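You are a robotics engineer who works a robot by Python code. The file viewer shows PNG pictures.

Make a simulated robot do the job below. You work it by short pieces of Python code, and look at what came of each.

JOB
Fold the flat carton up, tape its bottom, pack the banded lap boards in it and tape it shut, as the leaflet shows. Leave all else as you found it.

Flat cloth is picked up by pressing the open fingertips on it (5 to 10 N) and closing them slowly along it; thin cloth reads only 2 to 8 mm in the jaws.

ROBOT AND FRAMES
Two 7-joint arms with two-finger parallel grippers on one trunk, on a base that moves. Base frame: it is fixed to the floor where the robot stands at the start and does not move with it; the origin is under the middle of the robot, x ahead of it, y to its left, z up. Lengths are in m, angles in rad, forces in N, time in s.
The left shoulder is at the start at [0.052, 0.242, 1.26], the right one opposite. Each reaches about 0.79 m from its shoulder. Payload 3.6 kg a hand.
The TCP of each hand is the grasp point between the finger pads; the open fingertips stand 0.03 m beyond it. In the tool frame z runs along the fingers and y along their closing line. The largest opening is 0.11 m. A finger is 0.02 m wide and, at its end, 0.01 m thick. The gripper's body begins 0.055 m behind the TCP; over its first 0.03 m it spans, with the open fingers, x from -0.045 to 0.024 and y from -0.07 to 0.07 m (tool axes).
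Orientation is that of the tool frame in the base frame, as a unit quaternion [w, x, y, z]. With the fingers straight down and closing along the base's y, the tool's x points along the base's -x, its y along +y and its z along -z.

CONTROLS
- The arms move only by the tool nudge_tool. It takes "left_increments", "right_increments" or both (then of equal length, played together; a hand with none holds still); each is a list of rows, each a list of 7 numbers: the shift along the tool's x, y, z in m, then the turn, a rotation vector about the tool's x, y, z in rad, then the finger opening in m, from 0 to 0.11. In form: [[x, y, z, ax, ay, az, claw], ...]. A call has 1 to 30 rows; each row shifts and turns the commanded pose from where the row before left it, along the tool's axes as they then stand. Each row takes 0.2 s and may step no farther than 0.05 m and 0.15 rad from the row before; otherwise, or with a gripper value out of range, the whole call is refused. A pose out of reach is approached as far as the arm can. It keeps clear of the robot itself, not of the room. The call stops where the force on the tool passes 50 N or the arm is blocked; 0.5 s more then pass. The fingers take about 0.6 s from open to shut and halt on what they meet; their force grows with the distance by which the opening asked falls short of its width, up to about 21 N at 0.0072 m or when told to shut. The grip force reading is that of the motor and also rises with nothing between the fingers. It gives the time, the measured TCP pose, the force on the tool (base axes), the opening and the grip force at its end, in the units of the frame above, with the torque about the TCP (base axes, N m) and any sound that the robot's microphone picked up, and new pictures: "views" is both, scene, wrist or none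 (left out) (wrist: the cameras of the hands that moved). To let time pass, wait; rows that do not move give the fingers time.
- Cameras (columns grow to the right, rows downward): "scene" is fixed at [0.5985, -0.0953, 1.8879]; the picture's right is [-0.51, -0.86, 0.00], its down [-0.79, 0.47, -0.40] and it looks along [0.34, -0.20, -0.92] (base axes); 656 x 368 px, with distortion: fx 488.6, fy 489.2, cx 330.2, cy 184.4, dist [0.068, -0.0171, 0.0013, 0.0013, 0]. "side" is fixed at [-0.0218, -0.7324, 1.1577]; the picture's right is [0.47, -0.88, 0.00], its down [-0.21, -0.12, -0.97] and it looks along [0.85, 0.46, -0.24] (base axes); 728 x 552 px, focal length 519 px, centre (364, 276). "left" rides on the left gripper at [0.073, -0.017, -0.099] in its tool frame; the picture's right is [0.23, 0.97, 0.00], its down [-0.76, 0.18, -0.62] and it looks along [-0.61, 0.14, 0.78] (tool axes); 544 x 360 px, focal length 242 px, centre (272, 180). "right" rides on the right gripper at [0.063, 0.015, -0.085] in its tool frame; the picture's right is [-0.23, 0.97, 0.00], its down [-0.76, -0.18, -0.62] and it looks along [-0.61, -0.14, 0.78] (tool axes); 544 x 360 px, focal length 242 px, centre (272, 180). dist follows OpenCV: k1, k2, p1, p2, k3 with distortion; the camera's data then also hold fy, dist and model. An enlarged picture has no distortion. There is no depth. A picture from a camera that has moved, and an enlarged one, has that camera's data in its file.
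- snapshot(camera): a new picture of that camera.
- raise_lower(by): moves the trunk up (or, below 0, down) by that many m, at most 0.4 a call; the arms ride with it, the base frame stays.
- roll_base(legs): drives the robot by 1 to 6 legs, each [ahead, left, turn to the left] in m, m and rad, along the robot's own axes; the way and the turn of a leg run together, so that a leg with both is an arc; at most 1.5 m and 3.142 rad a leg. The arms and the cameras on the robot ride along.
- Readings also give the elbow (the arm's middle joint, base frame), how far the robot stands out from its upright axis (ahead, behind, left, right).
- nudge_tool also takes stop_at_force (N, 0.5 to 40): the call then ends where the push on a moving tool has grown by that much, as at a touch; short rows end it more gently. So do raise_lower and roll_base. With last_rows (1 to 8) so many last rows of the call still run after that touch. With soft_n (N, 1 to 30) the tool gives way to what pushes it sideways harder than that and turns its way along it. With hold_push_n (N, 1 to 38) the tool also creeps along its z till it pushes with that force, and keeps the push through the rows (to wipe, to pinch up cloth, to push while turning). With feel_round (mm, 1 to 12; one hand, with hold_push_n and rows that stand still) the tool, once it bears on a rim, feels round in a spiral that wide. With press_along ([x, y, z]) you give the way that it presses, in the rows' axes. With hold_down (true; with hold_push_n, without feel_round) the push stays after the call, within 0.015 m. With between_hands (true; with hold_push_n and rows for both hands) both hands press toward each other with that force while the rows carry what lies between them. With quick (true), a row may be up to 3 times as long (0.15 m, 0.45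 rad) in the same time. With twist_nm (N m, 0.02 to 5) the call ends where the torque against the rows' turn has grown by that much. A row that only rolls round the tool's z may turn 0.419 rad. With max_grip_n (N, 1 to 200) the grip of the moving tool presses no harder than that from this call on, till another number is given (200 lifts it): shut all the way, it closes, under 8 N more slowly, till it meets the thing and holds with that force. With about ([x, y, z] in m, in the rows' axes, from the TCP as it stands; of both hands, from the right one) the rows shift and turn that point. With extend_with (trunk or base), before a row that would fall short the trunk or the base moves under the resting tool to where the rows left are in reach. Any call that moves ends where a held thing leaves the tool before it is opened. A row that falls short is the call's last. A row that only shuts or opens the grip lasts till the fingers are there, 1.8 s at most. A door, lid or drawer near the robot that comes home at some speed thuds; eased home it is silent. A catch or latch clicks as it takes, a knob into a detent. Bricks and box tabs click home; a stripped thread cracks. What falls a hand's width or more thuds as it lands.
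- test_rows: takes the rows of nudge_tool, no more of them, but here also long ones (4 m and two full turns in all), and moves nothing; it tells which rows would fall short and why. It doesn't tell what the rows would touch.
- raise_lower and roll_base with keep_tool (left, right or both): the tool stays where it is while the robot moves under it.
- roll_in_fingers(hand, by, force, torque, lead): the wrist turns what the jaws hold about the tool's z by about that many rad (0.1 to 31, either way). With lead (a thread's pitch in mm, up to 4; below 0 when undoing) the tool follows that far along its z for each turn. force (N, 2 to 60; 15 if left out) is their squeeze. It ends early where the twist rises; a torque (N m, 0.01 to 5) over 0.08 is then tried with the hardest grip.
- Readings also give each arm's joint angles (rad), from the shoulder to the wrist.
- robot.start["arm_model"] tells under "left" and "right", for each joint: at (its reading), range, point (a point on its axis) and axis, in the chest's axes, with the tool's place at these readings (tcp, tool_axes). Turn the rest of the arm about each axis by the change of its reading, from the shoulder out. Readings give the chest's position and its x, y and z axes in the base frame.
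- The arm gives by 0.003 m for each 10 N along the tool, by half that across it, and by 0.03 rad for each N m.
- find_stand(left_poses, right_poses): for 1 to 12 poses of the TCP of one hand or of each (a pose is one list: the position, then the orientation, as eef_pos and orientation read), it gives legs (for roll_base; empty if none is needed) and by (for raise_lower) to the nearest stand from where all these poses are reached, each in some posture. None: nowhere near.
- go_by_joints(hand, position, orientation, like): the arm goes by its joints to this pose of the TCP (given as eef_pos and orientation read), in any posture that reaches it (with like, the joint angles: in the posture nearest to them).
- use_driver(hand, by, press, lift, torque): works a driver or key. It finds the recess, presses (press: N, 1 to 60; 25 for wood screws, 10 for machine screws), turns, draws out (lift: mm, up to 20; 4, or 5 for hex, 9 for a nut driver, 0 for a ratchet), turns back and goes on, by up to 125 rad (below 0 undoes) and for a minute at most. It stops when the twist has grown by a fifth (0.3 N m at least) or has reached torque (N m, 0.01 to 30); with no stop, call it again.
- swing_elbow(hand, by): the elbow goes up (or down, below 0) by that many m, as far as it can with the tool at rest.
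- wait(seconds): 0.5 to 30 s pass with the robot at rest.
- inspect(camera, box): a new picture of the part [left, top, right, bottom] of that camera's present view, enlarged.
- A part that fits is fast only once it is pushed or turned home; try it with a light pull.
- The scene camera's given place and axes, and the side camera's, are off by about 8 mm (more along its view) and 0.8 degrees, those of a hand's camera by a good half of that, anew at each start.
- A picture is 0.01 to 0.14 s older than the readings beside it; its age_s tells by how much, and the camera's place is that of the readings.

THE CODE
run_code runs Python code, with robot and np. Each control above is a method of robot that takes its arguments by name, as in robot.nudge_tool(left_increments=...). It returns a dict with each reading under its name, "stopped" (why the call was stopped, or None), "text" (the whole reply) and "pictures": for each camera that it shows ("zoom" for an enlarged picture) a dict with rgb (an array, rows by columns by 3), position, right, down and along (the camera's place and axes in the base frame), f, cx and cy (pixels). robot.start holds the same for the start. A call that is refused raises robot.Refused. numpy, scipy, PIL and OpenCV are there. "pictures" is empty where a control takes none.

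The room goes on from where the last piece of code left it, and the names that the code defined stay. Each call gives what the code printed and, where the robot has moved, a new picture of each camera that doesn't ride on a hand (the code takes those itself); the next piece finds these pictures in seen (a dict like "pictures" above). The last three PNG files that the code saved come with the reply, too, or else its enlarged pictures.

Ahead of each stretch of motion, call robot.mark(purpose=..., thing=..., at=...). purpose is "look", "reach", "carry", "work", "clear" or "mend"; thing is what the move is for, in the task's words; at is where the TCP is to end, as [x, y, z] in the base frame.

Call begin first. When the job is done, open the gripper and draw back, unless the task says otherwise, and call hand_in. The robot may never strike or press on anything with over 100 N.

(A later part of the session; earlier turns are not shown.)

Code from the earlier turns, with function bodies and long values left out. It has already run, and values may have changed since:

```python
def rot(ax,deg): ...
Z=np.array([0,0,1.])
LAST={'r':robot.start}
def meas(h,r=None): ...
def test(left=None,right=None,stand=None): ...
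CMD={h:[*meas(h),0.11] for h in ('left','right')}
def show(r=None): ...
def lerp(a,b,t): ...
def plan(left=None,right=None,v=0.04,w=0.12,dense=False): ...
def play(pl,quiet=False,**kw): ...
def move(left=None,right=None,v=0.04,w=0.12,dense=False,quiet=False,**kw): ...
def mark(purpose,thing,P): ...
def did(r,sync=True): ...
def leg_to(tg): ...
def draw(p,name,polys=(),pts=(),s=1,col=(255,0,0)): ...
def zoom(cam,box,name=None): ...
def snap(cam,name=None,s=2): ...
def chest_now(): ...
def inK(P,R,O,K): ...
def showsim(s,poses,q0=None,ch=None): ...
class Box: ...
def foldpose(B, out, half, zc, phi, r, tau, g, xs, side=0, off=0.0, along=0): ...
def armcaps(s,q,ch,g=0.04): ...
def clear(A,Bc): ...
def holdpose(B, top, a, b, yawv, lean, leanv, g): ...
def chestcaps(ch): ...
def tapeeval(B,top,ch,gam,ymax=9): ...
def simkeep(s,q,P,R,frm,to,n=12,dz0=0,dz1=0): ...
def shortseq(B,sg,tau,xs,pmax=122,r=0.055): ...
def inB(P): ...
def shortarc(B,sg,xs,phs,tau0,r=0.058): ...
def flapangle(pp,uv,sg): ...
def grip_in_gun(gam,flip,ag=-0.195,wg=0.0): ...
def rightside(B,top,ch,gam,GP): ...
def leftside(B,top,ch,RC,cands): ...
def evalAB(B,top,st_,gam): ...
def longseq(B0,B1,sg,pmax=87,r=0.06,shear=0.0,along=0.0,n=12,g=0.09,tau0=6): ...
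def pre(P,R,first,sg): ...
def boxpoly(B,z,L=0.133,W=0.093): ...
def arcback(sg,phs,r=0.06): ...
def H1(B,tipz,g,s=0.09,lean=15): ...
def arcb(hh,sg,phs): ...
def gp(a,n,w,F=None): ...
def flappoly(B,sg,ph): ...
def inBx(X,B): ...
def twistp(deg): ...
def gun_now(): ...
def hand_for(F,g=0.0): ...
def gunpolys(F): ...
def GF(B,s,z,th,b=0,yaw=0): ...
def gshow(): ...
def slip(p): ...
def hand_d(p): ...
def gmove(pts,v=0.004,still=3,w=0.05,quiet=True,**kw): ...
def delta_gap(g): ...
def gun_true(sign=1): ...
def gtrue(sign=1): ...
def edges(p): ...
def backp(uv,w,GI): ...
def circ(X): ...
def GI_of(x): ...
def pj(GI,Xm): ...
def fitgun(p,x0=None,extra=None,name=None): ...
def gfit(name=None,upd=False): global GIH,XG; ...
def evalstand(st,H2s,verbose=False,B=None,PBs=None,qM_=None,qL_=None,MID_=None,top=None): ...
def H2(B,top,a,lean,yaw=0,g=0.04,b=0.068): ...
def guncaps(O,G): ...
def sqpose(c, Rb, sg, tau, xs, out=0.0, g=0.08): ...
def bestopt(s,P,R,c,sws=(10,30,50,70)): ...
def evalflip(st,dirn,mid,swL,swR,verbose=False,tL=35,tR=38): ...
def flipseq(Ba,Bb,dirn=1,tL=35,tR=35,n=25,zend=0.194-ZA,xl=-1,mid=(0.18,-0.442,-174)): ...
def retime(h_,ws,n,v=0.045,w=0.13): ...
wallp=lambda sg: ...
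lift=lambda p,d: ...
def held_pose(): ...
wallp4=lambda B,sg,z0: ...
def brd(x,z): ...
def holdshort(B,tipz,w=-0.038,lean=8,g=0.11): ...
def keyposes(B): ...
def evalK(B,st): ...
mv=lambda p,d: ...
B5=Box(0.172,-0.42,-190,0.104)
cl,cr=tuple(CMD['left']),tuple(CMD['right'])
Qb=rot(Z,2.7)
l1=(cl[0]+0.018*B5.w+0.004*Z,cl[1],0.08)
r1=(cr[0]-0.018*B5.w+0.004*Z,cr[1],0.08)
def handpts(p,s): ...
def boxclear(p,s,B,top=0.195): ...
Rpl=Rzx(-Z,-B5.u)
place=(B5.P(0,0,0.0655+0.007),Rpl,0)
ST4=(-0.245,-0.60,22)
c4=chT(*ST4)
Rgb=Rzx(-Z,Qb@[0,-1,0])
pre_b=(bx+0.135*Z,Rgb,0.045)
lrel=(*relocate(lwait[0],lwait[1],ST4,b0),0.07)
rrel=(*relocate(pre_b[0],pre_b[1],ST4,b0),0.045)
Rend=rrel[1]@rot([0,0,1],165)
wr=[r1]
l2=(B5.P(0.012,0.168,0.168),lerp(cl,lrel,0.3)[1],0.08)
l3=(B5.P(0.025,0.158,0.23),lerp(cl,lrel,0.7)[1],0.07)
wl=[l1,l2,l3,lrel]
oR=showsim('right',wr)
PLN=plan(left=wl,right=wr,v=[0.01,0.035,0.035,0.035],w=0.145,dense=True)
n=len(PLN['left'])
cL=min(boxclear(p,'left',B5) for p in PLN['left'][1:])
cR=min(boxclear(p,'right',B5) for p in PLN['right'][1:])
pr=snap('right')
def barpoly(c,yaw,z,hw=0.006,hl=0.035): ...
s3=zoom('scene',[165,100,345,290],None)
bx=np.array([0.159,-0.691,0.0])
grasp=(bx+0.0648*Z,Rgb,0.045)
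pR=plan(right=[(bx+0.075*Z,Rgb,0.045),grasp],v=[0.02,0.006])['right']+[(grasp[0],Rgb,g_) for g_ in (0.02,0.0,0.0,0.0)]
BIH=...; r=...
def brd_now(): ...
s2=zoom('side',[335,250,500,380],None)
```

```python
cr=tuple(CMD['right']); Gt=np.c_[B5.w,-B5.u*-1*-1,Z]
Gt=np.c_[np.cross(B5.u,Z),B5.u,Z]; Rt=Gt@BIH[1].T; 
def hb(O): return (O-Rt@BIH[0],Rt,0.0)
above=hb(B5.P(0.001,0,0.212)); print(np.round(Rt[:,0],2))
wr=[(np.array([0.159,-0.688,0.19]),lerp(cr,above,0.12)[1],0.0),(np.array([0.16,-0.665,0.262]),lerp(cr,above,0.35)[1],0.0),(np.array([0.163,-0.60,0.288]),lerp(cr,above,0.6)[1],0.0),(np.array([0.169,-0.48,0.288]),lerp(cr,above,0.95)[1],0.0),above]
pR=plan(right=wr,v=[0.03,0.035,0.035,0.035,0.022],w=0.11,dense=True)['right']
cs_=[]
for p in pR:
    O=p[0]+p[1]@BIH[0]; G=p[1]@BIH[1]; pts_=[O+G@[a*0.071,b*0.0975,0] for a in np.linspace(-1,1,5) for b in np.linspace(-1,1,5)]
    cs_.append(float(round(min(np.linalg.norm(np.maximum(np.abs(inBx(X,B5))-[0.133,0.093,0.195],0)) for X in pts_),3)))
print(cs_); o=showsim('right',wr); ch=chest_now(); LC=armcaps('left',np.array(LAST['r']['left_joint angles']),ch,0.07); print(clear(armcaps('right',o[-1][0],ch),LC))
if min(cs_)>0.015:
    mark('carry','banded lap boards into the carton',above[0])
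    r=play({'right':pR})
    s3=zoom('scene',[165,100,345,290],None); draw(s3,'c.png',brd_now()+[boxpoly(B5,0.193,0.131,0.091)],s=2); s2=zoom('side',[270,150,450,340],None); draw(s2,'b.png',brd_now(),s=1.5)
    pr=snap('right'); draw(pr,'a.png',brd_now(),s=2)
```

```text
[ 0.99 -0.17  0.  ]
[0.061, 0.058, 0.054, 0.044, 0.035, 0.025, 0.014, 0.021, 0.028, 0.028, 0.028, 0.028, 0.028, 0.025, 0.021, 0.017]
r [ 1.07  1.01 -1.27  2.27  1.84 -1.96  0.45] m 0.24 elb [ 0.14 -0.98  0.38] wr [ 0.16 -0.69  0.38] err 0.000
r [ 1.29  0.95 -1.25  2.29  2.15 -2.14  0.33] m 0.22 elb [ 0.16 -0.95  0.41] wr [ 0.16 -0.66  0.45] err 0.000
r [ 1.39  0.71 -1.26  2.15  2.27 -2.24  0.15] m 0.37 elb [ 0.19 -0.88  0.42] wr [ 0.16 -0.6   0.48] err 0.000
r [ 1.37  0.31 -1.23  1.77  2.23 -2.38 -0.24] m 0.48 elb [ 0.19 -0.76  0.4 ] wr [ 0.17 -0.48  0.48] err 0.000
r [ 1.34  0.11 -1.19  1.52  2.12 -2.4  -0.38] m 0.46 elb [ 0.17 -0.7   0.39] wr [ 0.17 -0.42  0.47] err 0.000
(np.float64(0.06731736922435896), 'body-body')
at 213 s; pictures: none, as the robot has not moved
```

```python
wr[1]=(np.array([0.16,-0.678,0.27]),wr[1][1],0.0); wr[2]=(np.array([0.163,-0.61,0.292]),wr[2][1],0.0)
pR=plan(right=wr,v=[0.03,0.035,0.035,0.035,0.022],w=0.11,dense=True)['right']
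cs_=[]
for p in pR:
    O=p[0]+p[1]@BIH[0]; G=p[1]@BIH[1]; pts_=[O+G@[a*0.071,b*0.0975,0] for a in np.linspace(-1,1,5) for b in np.linspace(-1,1,5)]
    cs_.append(float(round(min(np.linalg.norm(np.maximum(np.abs(inBx(X,B5))-[0.133,0.093,0.195],0)) for X in pts_),3)))
print(cs_)
if min(cs_)>0.015:
    mark('carry','banded lap boards into the carton',above[0])
    r=play({'right':pR})
    s3=zoom('scene',[165,100,345,290],None); draw(s3,'c.png',brd_now()+[boxpoly(B5,0.193,0.131,0.091)],s=2); s2=zoom('side',[270,150,450,340],None); draw(s2,'b.png',brd_now(),s=1.5)
    pr=snap('right'); draw(pr,'a.png',brd_now(),s=2)
```

```text
[0.061, 0.058, 0.055, 0.049, 0.045, 0.039, 0.026, 0.026, 0.032, 0.031, 0.03, 0.029, 0.028, 0.025, 0.021, 0.017]
t 217.0 stopped None
L P [ 0.0779 -0.2528  0.2436] dcmd [0.3 0.3 1.2] [0. 0. 0.] F [ 0.9  0.4 -0.2] T [ 0.01  0.03 -0.01] gap 0.0704 0.1
   q [ 1.06  0.76 -0.94  1.89  2.21 -2.24  1.66] elb [-0.17 -0.09  0.36]
R P [ 0.1719 -0.4184  0.2759] dcmd [ 0.  -0.9  1.3] [-0.2  0.2 -0.1] F [ 0.3 -0.6 -6.7] T [ 0.01  0.02 -0.03] gap 0.0138 21.4
   q [ 1.33  0.11 -1.19  1.53  2.12 -2.4  -0.37] elb [ 0.17 -0.7   0.39]
base [-0.2445 -0.6055 21.9401] out [0.531, 0.319, 0.517, 0.314] chest [-0.214 -0.587  0.481] ["right joints allow a turn about the tool's z of: [4.363, -2.793]"]
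at 217 s; pictures: scene, side, c.png, b.png, a.png
```

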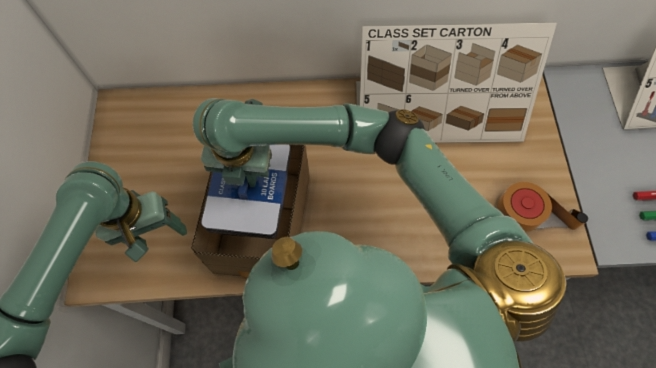

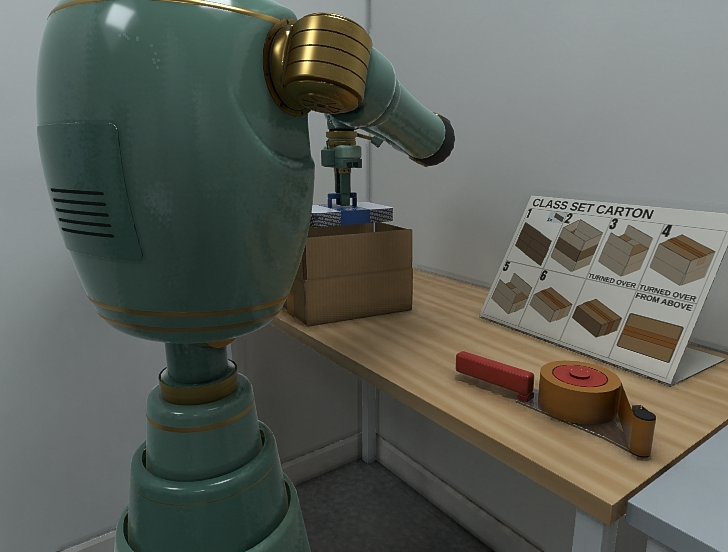

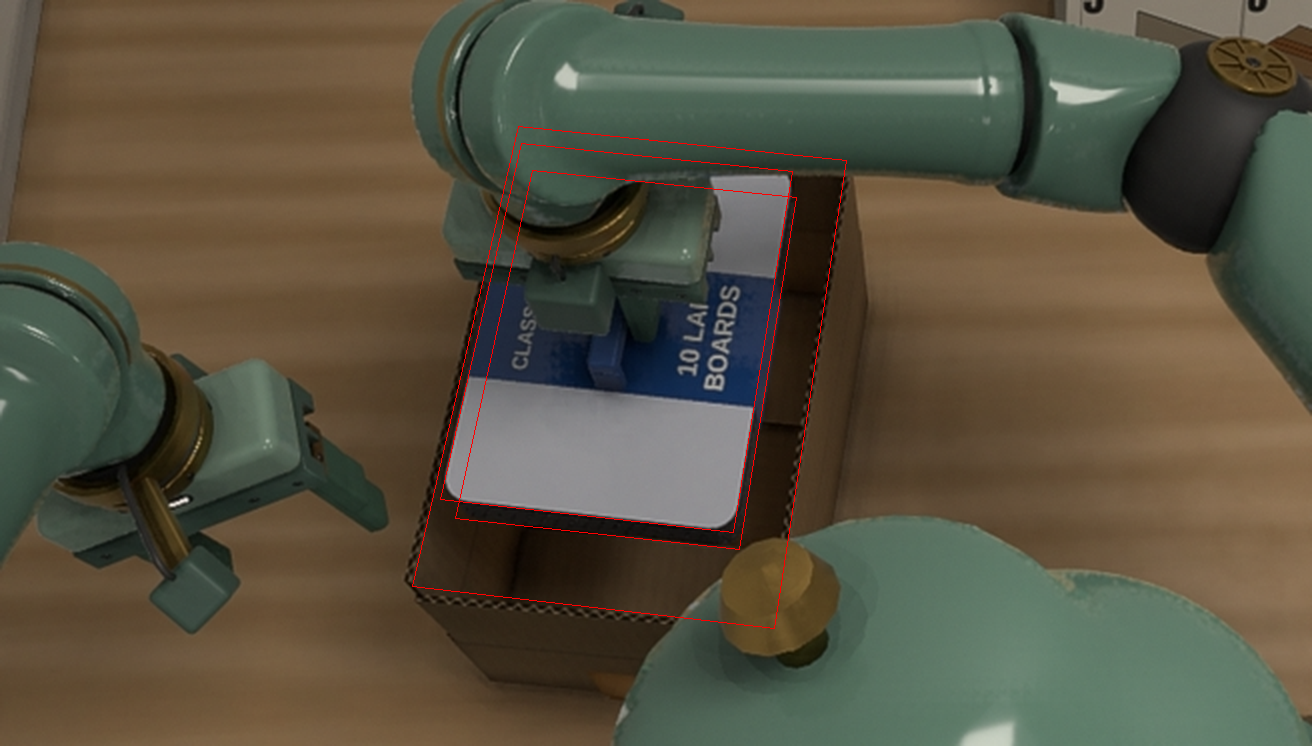

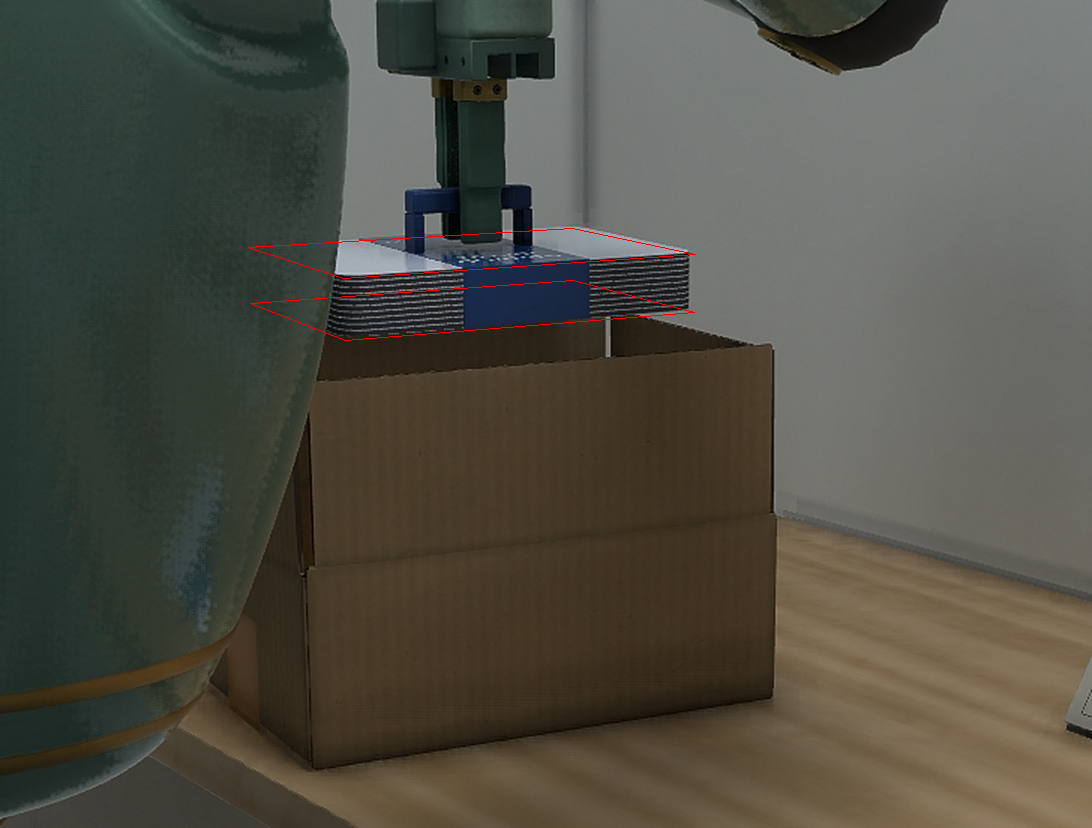

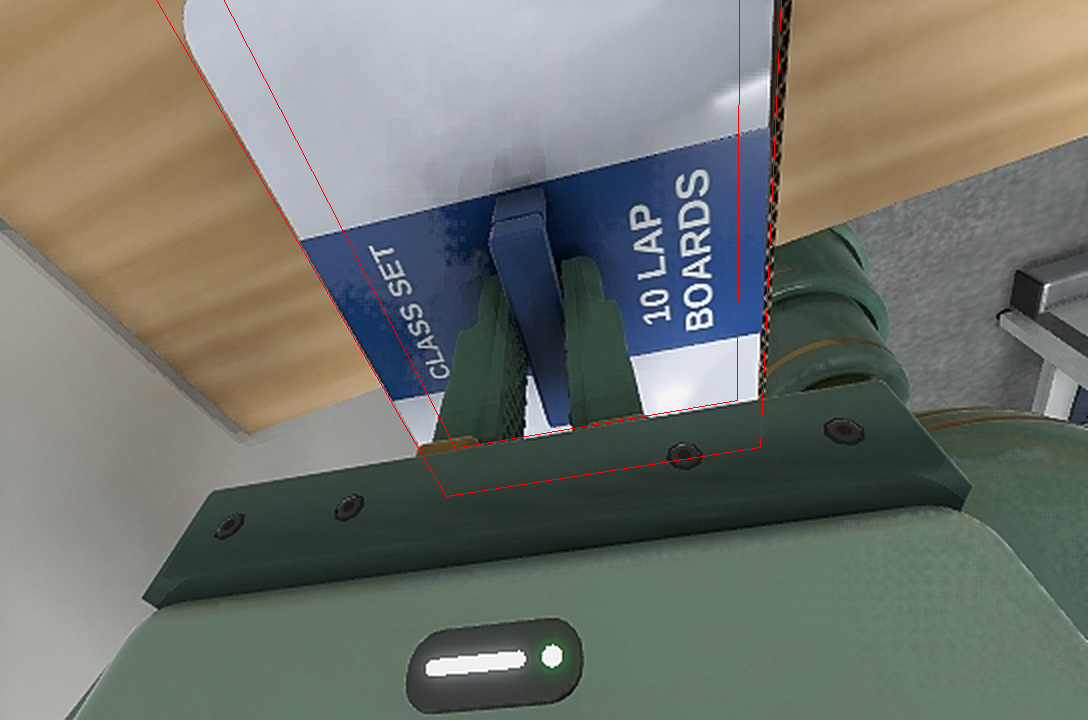

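```python
mark('carry','banded lap boards into the carton',hb(B5.P(0.001,0,0.006))[0])
r=move(right=[hb(B5.P(0.001,0,0.17)),hb(B5.P(0.001,0,0.05)),hb(B5.P(0.001,0,0.028))],v=[0.018,0.028,0.012],quiet=True)
print(r['stopped'],r['right_force'])
if not r['stopped'] and r['right_force'][2]<-5:
    r=move(right=[hb(B5.P(0.001,0,0.003))],v=0.003,stop_at_force=7)
print(np.round(brd_now()[0][0],4))
s3=zoom('scene',[165,100,345,290],'c.png'); pr=snap('right','a.png')
```

```text
None [-0.2, -0.3, -7.2]
resync right was off by [-0.  -0.3 -2.1]
t 222.1 stopped stopped in row 9 (right hand): the force on the tool changed by as much as was asked; the commanded pose now lies on the row's line, as far along as the tool got
L P [ 0.0777 -0.2525  0.2435] dcmd [0.5 0.  1.3] [0. 0. 0.] F [-0.5 -0.1  0.7] T [ 0.   -0.05  0.02] gap 0.0704 0.0
   q [ 1.06  0.76 -0.94  1.89  2.21 -2.24  1.66] elb [-0.17 -0.09  0.36]
R P [ 0.172  -0.419   0.0703] dcmd [0. 0. 0.] [0. 0. 0.] F [-0.1 -0.  -5.7] T [ 0.04 -0.01  0.02] gap 0.0138 20.3
   q [ 0.9   0.04 -1.16  1.25  1.38 -1.96 -0.91] elb [ 0.11 -0.7   0.27]
base [-0.2445 -0.6055 21.9401] out [0.532, 0.319, 0.518, 0.306] chest [-0.215 -0.587  0.48 ] ["right joints allow a turn about the tool's z of: [4.014, -2.094]", "stopped in row 9 (right hand): the force on the tool changed by as much as was asked; the commanded pose now lies on the row's line, as far along as the tool got"]
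[ 0.0875 -0.3325  0.0051]
at 222 s; pictures: scene, side, c.png, a.png
```

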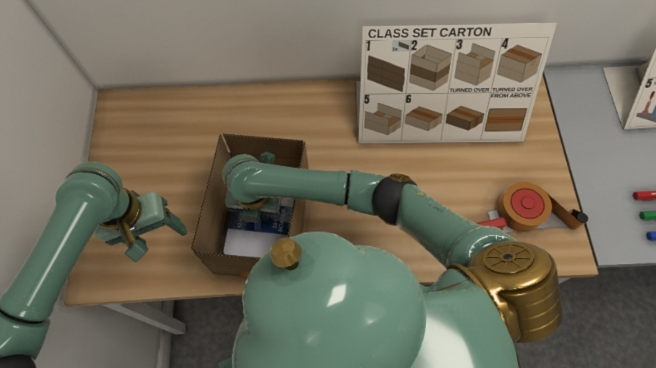

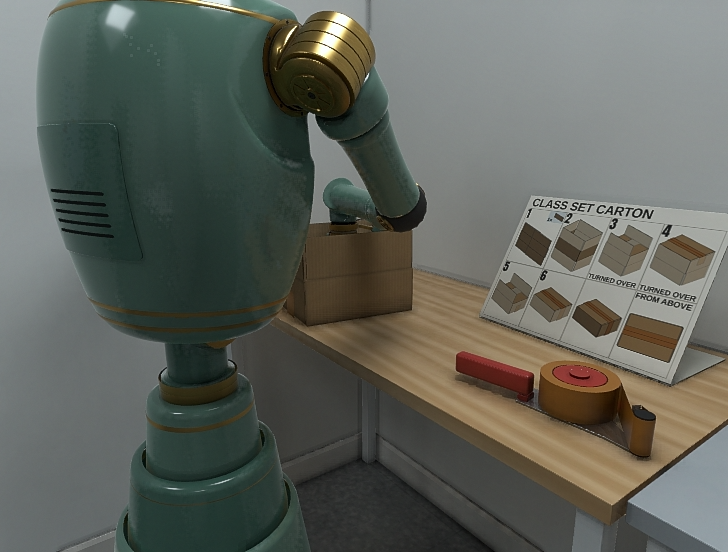

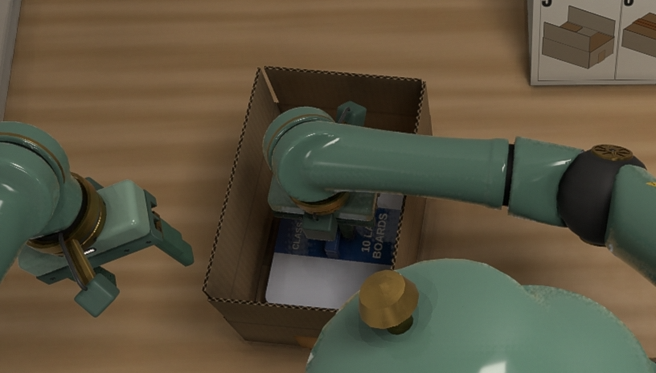

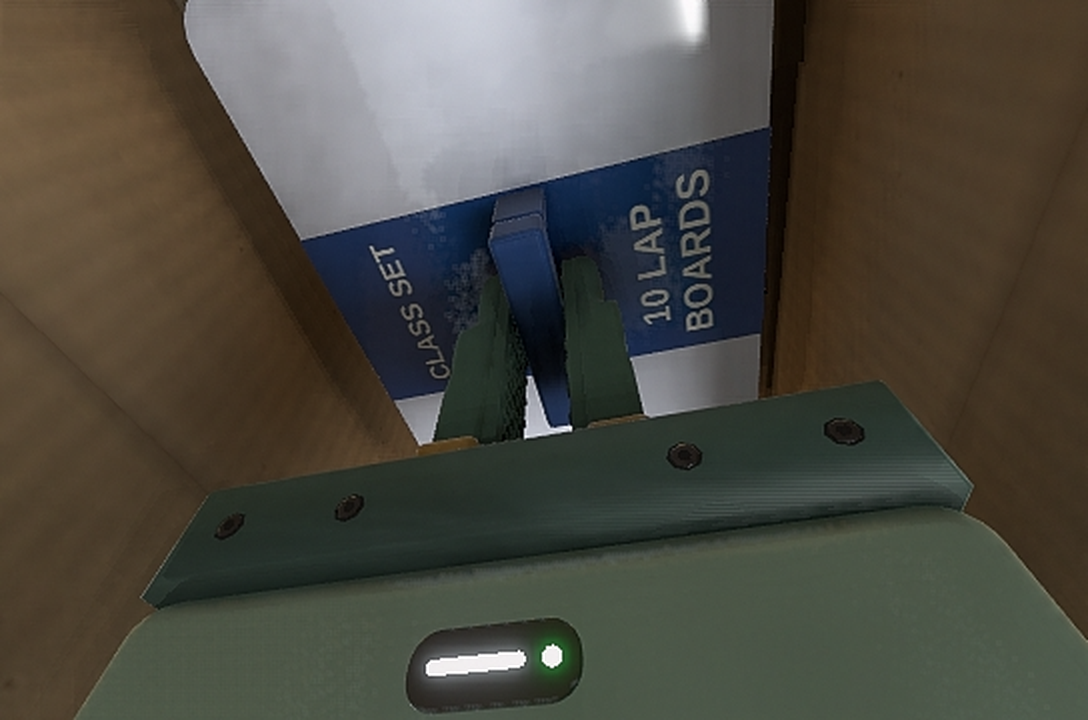

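```python
def sf(sg,ph,off=0,r=0.057): 
    tau=np.interp(ph,[0,80,133],[4,12,10]); return foldpose(B5,sg*B5.u,0.13,B5.zs,ph,r,tau,0.07,1,off=off)
cr=tuple(CMD['right']); cl=tuple(CMD['left'])
pRr=sf(-1,0,0.012); pLl=sf(1,0,0.012)
wr=[(cr[0]+0.06*Z,cr[1],0.04),(B5.P(-0.02,0,0.225),cr[1],0.07),(B5.P(-0.085,0,0.247),pRr[1],0.07),(pRr[0]+0.052*Z,pRr[1],0.07),pRr]
wl=[cl,(cl[0]+0.01*B5.u,cl[1],0.07),(B5.P(0.165,0.09,0.24),lerp(cl,pLl,0.55)[1],0.07),(pLl[0]+0.03*Z+0.012*B5.u+0.02*B5.w,pLl[1],0.07),pLl]
phs=list(np.linspace(0,133,14)); sL=[sf(1,p) for p in phs]; sR=[sf(-1,p) for p in phs]
oL=showsim('left',wl+sL[::3]+sL[-1:]); oR=showsim('right',wr+sR[::3]+sR[-1:]); ch=chest_now()
for a,b in zip(oL,oR):
    A=armcaps('left',a[0],ch,0.07); C=armcaps('right',b[0],ch,0.07); print(np.round(clear(A,C)[0],3),clear(A,C)[1],np.round(clear(A[1:],chestcaps(ch))[0],3))
PLN=plan(left=wl,right=wr,v=[0.02,0.035,0.035,0.03,0.018],w=0.13,dense=True)
print([float(round(boxclear(p,'left',B5,0.193),3)) for p in PLN['left']]); print([list(inBx(p[0]+0.03*p[1][:,2],B5)) for p in PLN['right'][6:]])
t_=test(left=wl+sL,right=wr+sR)
```

```text
l [ 1.06  0.76 -0.94  1.88  2.21 -2.25  1.66] m 0.62 elb [-0.17 -0.09  0.36] wr [ 0.09 -0.22  0.43] err 0.000
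l [ 1.05  0.79 -0.93  1.92  2.22 -2.24  1.66] m 0.59 elb [-0.18 -0.09  0.36] wr [ 0.08 -0.21  0.43] err 0.000
l [ 1.02  0.78 -1.01  2.21  2.13 -2.28  1.73] m 0.30 elb [-0.18 -0.09  0.35] wr [ 0.02 -0.29  0.43] err 0.000
l [ 1.02  0.62 -1.19  2.33  1.99 -2.36  1.85] m 0.19 elb [-0.14 -0.13  0.33] wr [-0.   -0.37  0.41] err 0.000
l [ 0.94  0.53 -1.21  2.26  1.87 -2.36  1.83] m 0.26 elb [-0.13 -0.15  0.3 ] wr [ 0.   -0.39  0.38] err 0.000
l [ 0.94  0.51 -1.2   2.21  1.87 -2.36  1.81] m 0.30 elb [-0.13 -0.15  0.3 ] wr [ 0.02 -0.39  0.38] err 0.000
l [ 0.91  0.45 -1.15  2.13  1.77 -2.34  1.71] m 0.38 elb [-0.12 -0.17  0.29] wr [ 0.04 -0.4   0.37] err 0.000
l [ 0.81  0.39 -1.09  2.04  1.58 -2.28  1.55] m 0.48 elb [-0.13 -0.19  0.26] wr [ 0.05 -0.4   0.35] err 0.000
l [ 0.73  0.36 -1.07  1.97  1.4  -2.17  1.4 ] m 0.55 elb [-0.14 -0.2   0.25] wr [ 0.06 -0.4   0.32] err 0.000
l [ 0.68  0.36 -1.07  1.92  1.33 -2.1   1.33] m 0.60 elb [-0.15 -0.21  0.24] wr [ 0.06 -0.4   0.29] err 0.000
l [ 0.67  0.37 -1.08  1.91  1.3  -2.08  1.31] m 0.60 elb [-0.16 -0.21  0.23] wr [ 0.05 -0.4   0.29] err 0.000
r [ 0.98  0.06 -1.13  1.38  1.57 -2.16 -0.74] m 0.46 elb [ 0.12 -0.7   0.29] wr [ 0.17 -0.42  0.32] err 0.000
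r [ 1.18  0.1  -1.12  1.46  1.91 -2.37 -0.54] m 0.49 elb [ 0.16 -0.7   0.35] wr [ 0.19 -0.42  0.42] err 0.000
r [ 1.25  0.09 -1.    1.21  1.95 -2.39 -0.75] m 0.47 elb [ 0.17 -0.7   0.37] wr [ 0.27 -0.44  0.44] err 0.000
r [ 1.31  0.02 -0.88  0.84  1.73 -2.27 -1.14] m 0.42 elb [ 0.17 -0.68  0.39] wr [ 0.34 -0.45  0.43] err 0.000
r [ 1.24 -0.   -0.9   0.76  1.58 -2.1  -1.29] m 0.40 elb [ 0.16 -0.67  0.37] wr [ 0.34 -0.45  0.38] err 0.000
r [ 1.22  0.02 -0.91  0.85  1.61 -2.14 -1.21] m 0.42 elb [ 0.16 -0.68  0.36] wr [ 0.33 -0.45  0.38] err 0.000
r [ 1.17  0.03 -0.91  0.97  1.7  -2.22 -1.08] m 0.43 elb [ 0.15 -0.69  0.35] wr [ 0.31 -0.44  0.37] err 0.000
r [ 1.11  0.03 -0.92  1.01  1.71 -2.2  -1.06] m 0.43 elb [ 0.14 -0.69  0.33] wr [ 0.29 -0.44  0.35] err 0.000
r [ 1.06  0.01 -0.92  0.96  1.65 -2.12 -1.13] m 0.41 elb [ 0.13 -0.69  0.32] wr [ 0.29 -0.44  0.32] err 0.000
r [ 1.04 -0.01 -0.93  0.89  1.55 -2.02 -1.23] m 0.40 elb [ 0.13 -0.68  0.31] wr [ 0.29 -0.44  0.29] err 0.000
r [ 1.04 -0.02 -0.93  0.85  1.52 -1.98 -1.27] m 0.39 elb [ 0.13 -0.68  0.31] wr [ 0.29 -0.44  0.29] err 0.000
0.076 body-wr 0.226
0.091 body-body 0.222
0.156 wr-wr 0.154
0.192 wr-fore 0.092
0.167 wr-fore 0.082
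0.153 wr-fore 0.089
0.123 wr-fore 0.104
0.094 wr-wr 0.113
0.085 wr-wr 0.117
0.083 wr-wr 0.118
0.088 wr-wr 0.117
[0.032, 0.032, 0.032, 0.032, 0.032, 0.032, 0.026, 0.023, 0.022, 0.021, 0.024, 0.02, 0.016, 0.012]
[[np.float64(-0.045), np.float64(0.0001), np.float64(0.2037)], [np.float64(-0.0738), np.float64(0.0), np.float64(0.2139)], [np.float64(-0.1018), np.float64(-0.0), np.float64(0.2152)], [np.float64(-0.1294), np.float64(-0.0), np.float64(0.2125)], [np.float64(-0.155), np.float64(-0.0), np.float64(0.2087)], [np.float64(-0.155), np.float64(0.0), np.float64(0.1918)], [np.float64(-0.155), np.float64(-0.0), np.float64(0.1749)], [np.float64(-0.155), np.float64(-0.0), np.float64(0.158)]]
every row is in reach
at 222 s; pictures: scene, side
```

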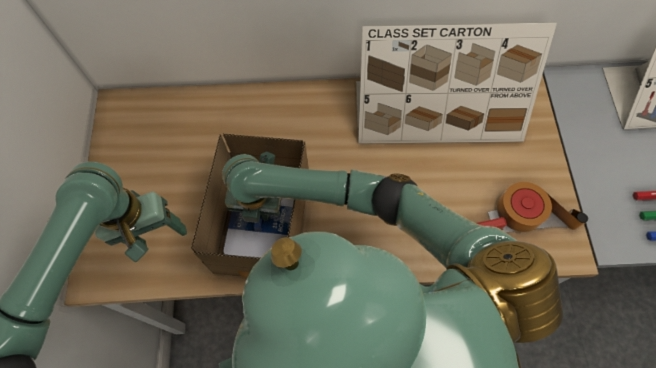

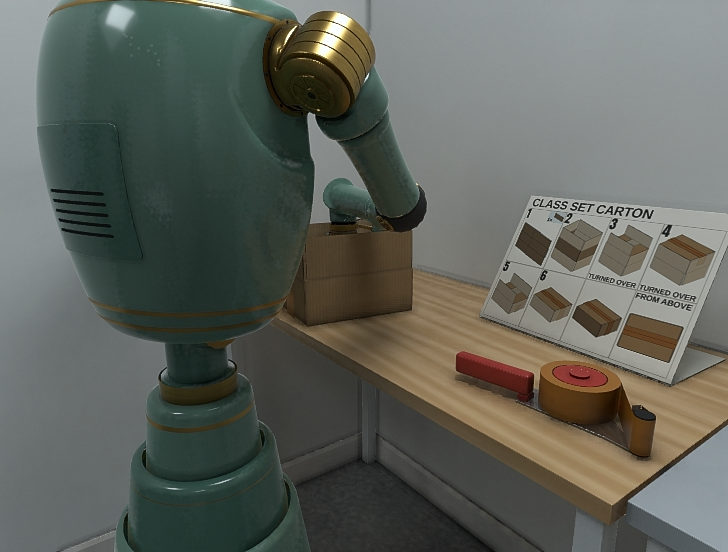

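```python
mark('clear','banded lap boards; on to the top short flaps',pRr[0])
r=play({'right':[(cr[0]-0.002*Z,cr[1],0.0),(cr[0]-0.002*Z,cr[1],0.025),(cr[0]-0.002*Z,cr[1],0.04),(cr[0]-0.001*Z,cr[1],0.04)]},quiet=True)
mark('reach','top short flaps',pRr[0])
PLN=plan(left=wl,right=wr,v=[0.02,0.035,0.03,0.025,0.018],w=0.13,dense=True)
PLN['right']=[(p[0],p[1],0.04 if i<4 else 0.07) for i,p in enumerate(PLN['right'])]
r=play(PLN)
pl=snap('left'); pr=snap('right')
def sflap(B,sg,ph):
    p=np.radians(ph); s1_=sg*(0.13-0.089*np.sin(p)); z1=B.zs+0.089*np.cos(p); return [B.P(sg*0.13,0.085,B.zs),B.P(s1_,0.085,z1),B.P(s1_,-0.085,z1),B.P(sg*0.13,-0.085,B.zs)]
draw(pl,'a.png',[sflap(B5,1,0)],s=2); draw(pr,'b.png',[sflap(B5,-1,0)],s=2); s3=zoom('scene',[165,100,345,290],None); draw(s3,'c.png',[boxpoly(B5,0.193,0.131,0.091)],s=2)
```

```text
t 226.7 stopped None
L P [ 0.0173 -0.3934  0.1878] dcmd [0.1 0.7 0.1] [-0.1 -0.  -0.3] F [0.  0.  0.1] T [-0.    0.01  0.  ] gap 0.0704 0.1
   q [ 0.94  0.53 -1.22  2.26  1.87 -2.35  1.83] elb [-0.13 -0.15  0.3 ]
R P [ 0.3277 -0.4481  0.1894] dcmd [-1.   0.8 -1.5] [0.2 0.  0.1] F [-0.2  0.2  1.3] T [-0.   -0.04 -0.02] gap 0.0697 0.0
   q [ 1.25  0.   -0.92  0.76  1.6  -2.1  -1.28] elb [ 0.16 -0.67  0.37]
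base [-0.2445 -0.6055 21.9401] out [0.672, 0.319, 0.445, 0.307] chest [-0.215 -0.587  0.48 ] ["left joints allow a turn about the tool's z of: [5.061, -1.222]", "right joints allow a turn about the tool's z of: [4.189, -1.571]"]
at 227 s; pictures: scene, side, a.png, b.png, c.png
```

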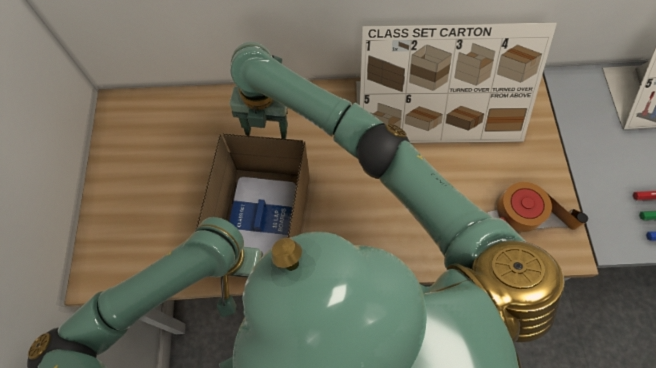

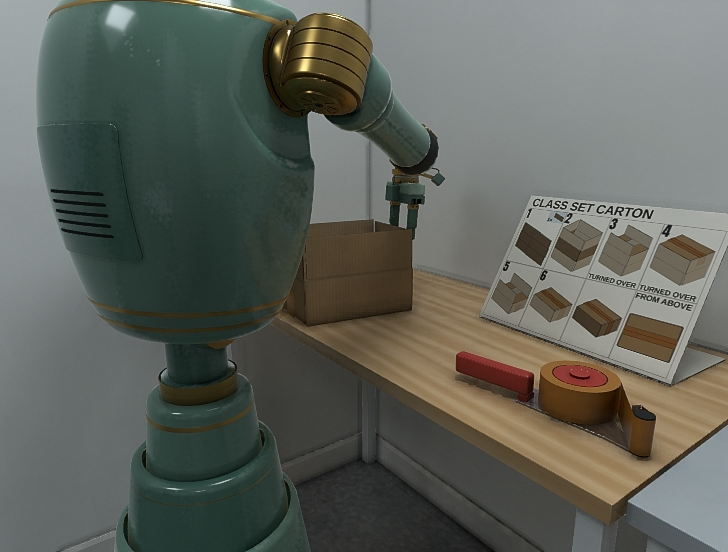

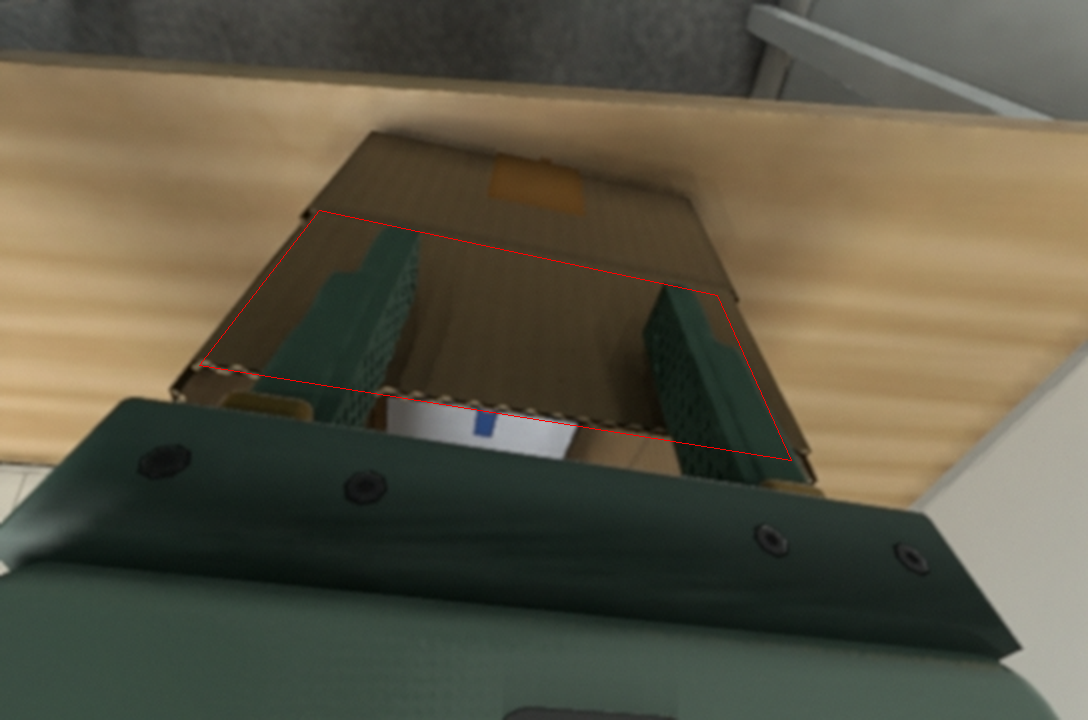

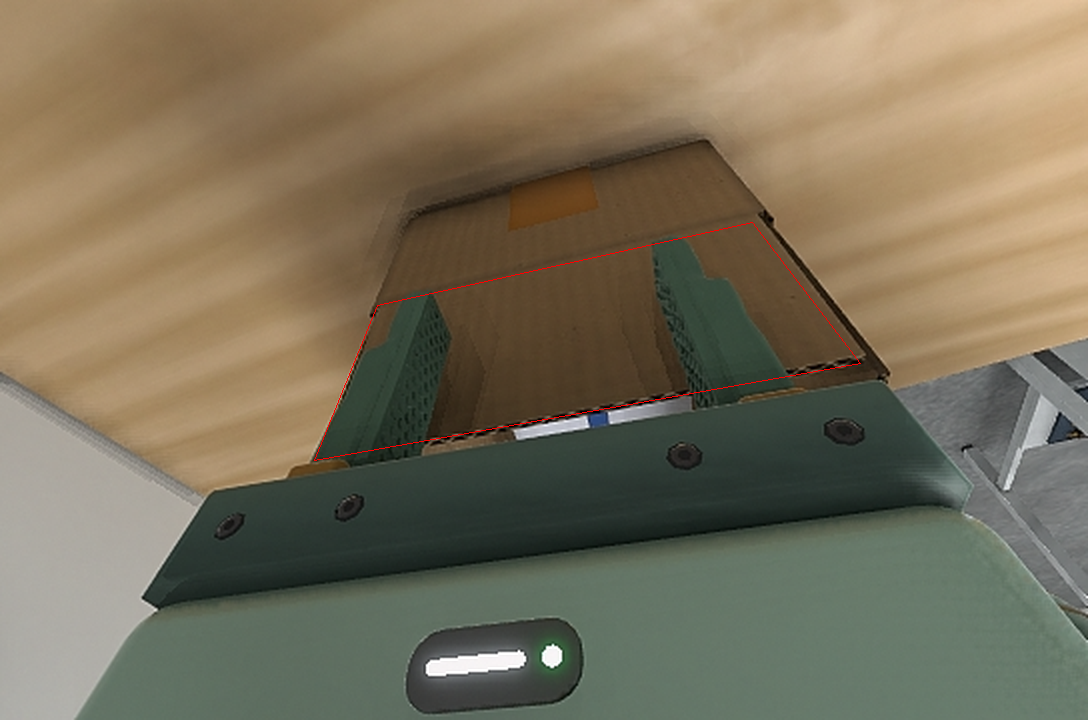

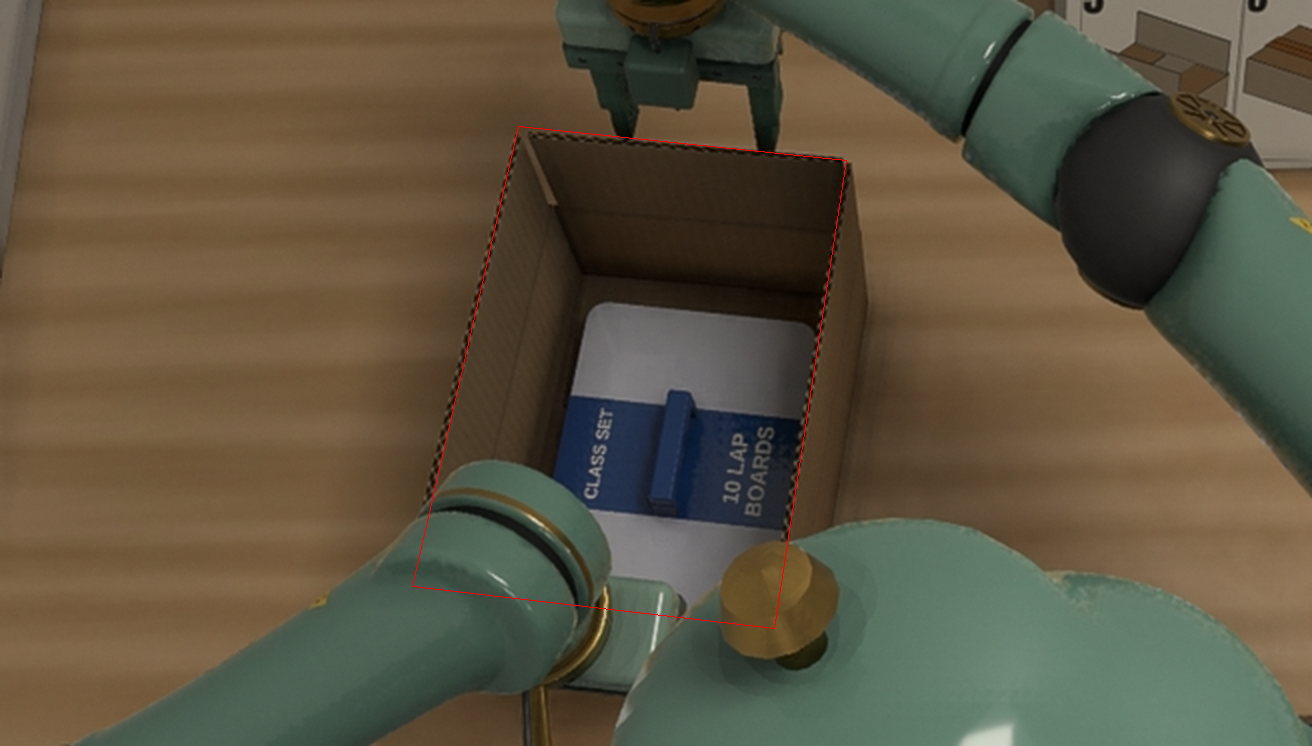

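```python
mark('work','top short flaps of the carton',sL[-1][0])
r=move(left=sL,right=sR,dense=True,v=0.02,w=0.1)
r=robot.wait(seconds=1.5); LAST['r']=r; show()
p=zoom('scene',[165,100,345,290]); draw(p,'a.png',[boxpoly(B5,0.104),sflap(B5,1,133),sflap(B5,-1,133)])
p=zoom('side',[270,150,450,340]); draw(p,'b.png',[boxpoly(B5,0.104),boxpoly(B5,0.0)])
```

```text
t 228.8 stopped None
L P [ 0.0886 -0.4056  0.0998] dcmd [-1.3  0.6 -0.1] [ 0.3  0.3 -0.2] F [2.8 0.2 3. ] T [-0.11 -0.03  0.09] gap 0.0704 0.1
   q [ 0.68  0.37 -1.09  1.91  1.3  -2.06  1.31] elb [-0.16 -0.21  0.24]
R P [ 0.2554 -0.4344  0.1032] dcmd [ 1.4 -0.5 -3.5] [ 0.1  0.1 -0. ] F [-2.2 -0.3  3.1] T [0.13 0.08 0.08] gap 0.0697 0.0
   q [ 1.05 -0.   -0.95  0.87  1.54 -1.99 -1.25] elb [ 0.13 -0.68  0.32]
base [-0.2445 -0.6055 21.9401] out [0.619, 0.319, 0.4, 0.307] chest [-0.214 -0.587  0.48 ] ["left joints allow a turn about the tool's z of: [4.363, -2.094]", "right joints allow a turn about the tool's z of: [4.189, -1.745]"]
t 230.4 stopped None
L P [ 0.0869 -0.4055  0.1   ] dcmd [ 0.4  0.4 -0.3] [ 0.3  0.3 -0.2] F [ 2.  -0.   2.7] T [-0.08 -0.04  0.07] gap 0.0704 0.0
   q [ 0.68  0.38 -1.09  1.92  1.3  -2.06  1.31] elb [-0.16 -0.21  0.24]
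R P [ 0.2554 -0.4346  0.1029] dcmd [ 1.4 -0.3 -3.2] [-0.2 -0.2 -0.3] F [-2.3  0.8  3.5] T [0.11 0.01 0.1 ] gap 0.0697 0.0
   q [ 1.04 -0.   -0.95  0.87  1.55 -1.99 -1.26] elb [ 0.13 -0.68  0.31]
base [-0.2445 -0.6055 21.9401] out [0.62, 0.319, 0.4, 0.307] chest [-0.214 -0.587  0.48 ] []
at 230 s; pictures: scene, side, a.png, b.png
```

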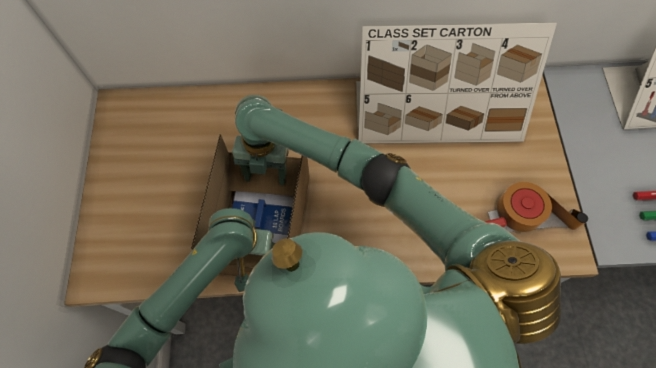

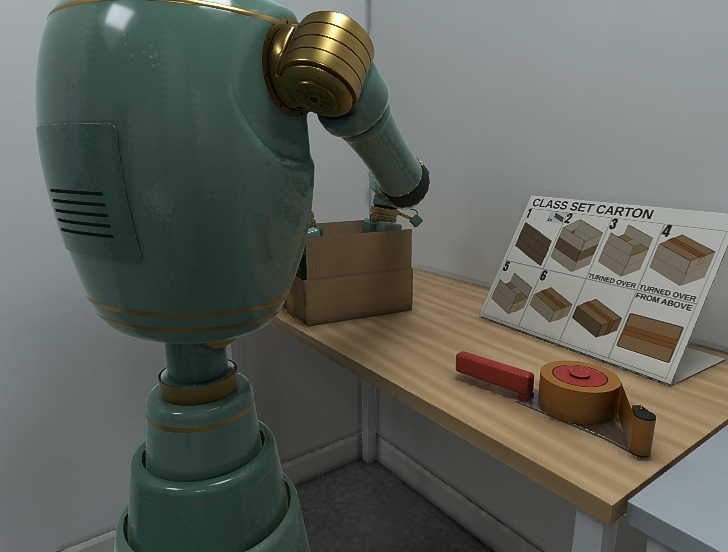

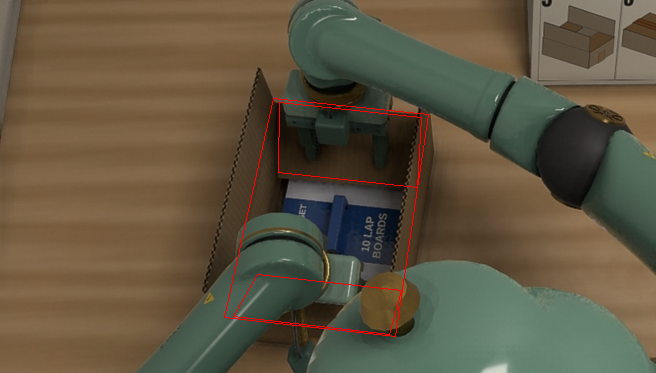

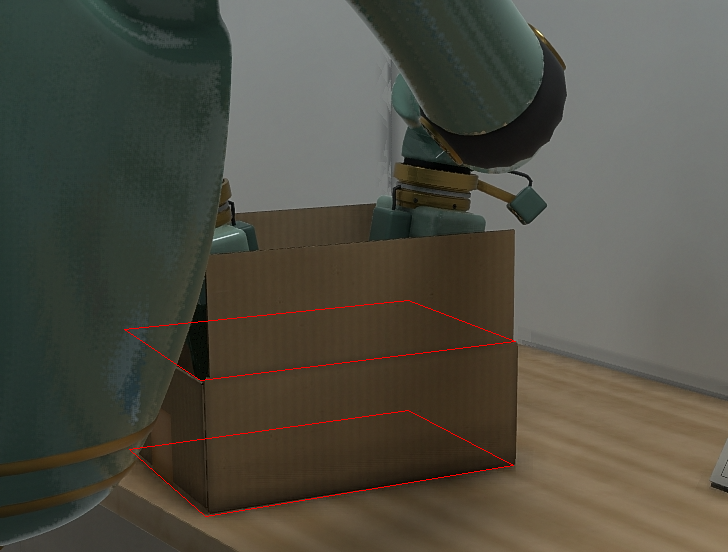

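```python
def upz(p,dz): return (p[0]+dz*Z,)+tuple(p[1:])
bL=[sf(1,a) for a in (122,110,98,88)]; bR=[sf(-1,a) for a in (122,110,98,88)]
bL.append(upz(bL[-1],0.045)); bR.append(upz(bR[-1],0.045))
mark('clear','top short flaps of the carton',bL[-1][0])
r=move(left=bL,right=bR,dense=True,v=0.025,w=0.1)
p=zoom('scene',[165,100,345,290]); draw(p,'a.png',[boxpoly(B5,0.104),sflap(B5,1,90),sflap(B5,-1,90)])
pl_=snap('left'); draw(pl_,'b.png',[sflap(B5,1,90),sflap(B5,-1,90)],s=2)
pr_=snap('right'); draw(pr_,'c.png',[sflap(B5,1,90),sflap(B5,-1,90)],s=2)
```

```text
t 231.6 stopped None
L P [ 0.0936 -0.4059  0.1807] dcmd [ 0.3 -0.3  1.3] [-0.1  0.2  0.1] F [ 0.   0.4 -0.1] T [-0.   -0.04  0.01] gap 0.0704 0.1
   q [ 0.85  0.38 -1.08  2.05  1.61 -2.3   1.57] elb [-0.12 -0.19  0.27]
R P [ 0.2505 -0.4345  0.1834] dcmd [-0.4  0.7 -1.4] [0.2 0.2 0.1] F [-0.8 -0.3  0.1] T [-0.02 -0.01  0.03] gap 0.0697 0.1
   q [ 1.13  0.05 -0.93  1.06  1.83 -2.27 -0.96] elb [ 0.15 -0.69  0.34]
base [-0.2445 -0.6055 21.9401] out [0.617, 0.319, 0.401, 0.311] chest [-0.214 -0.587  0.48 ] ["left joints allow a turn about the tool's z of: [4.538, -1.396]", "right joints allow a turn about the tool's z of: [4.189, -2.094]"]
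at 232 s; pictures: scene, side, a.png, b.png, c.png
```

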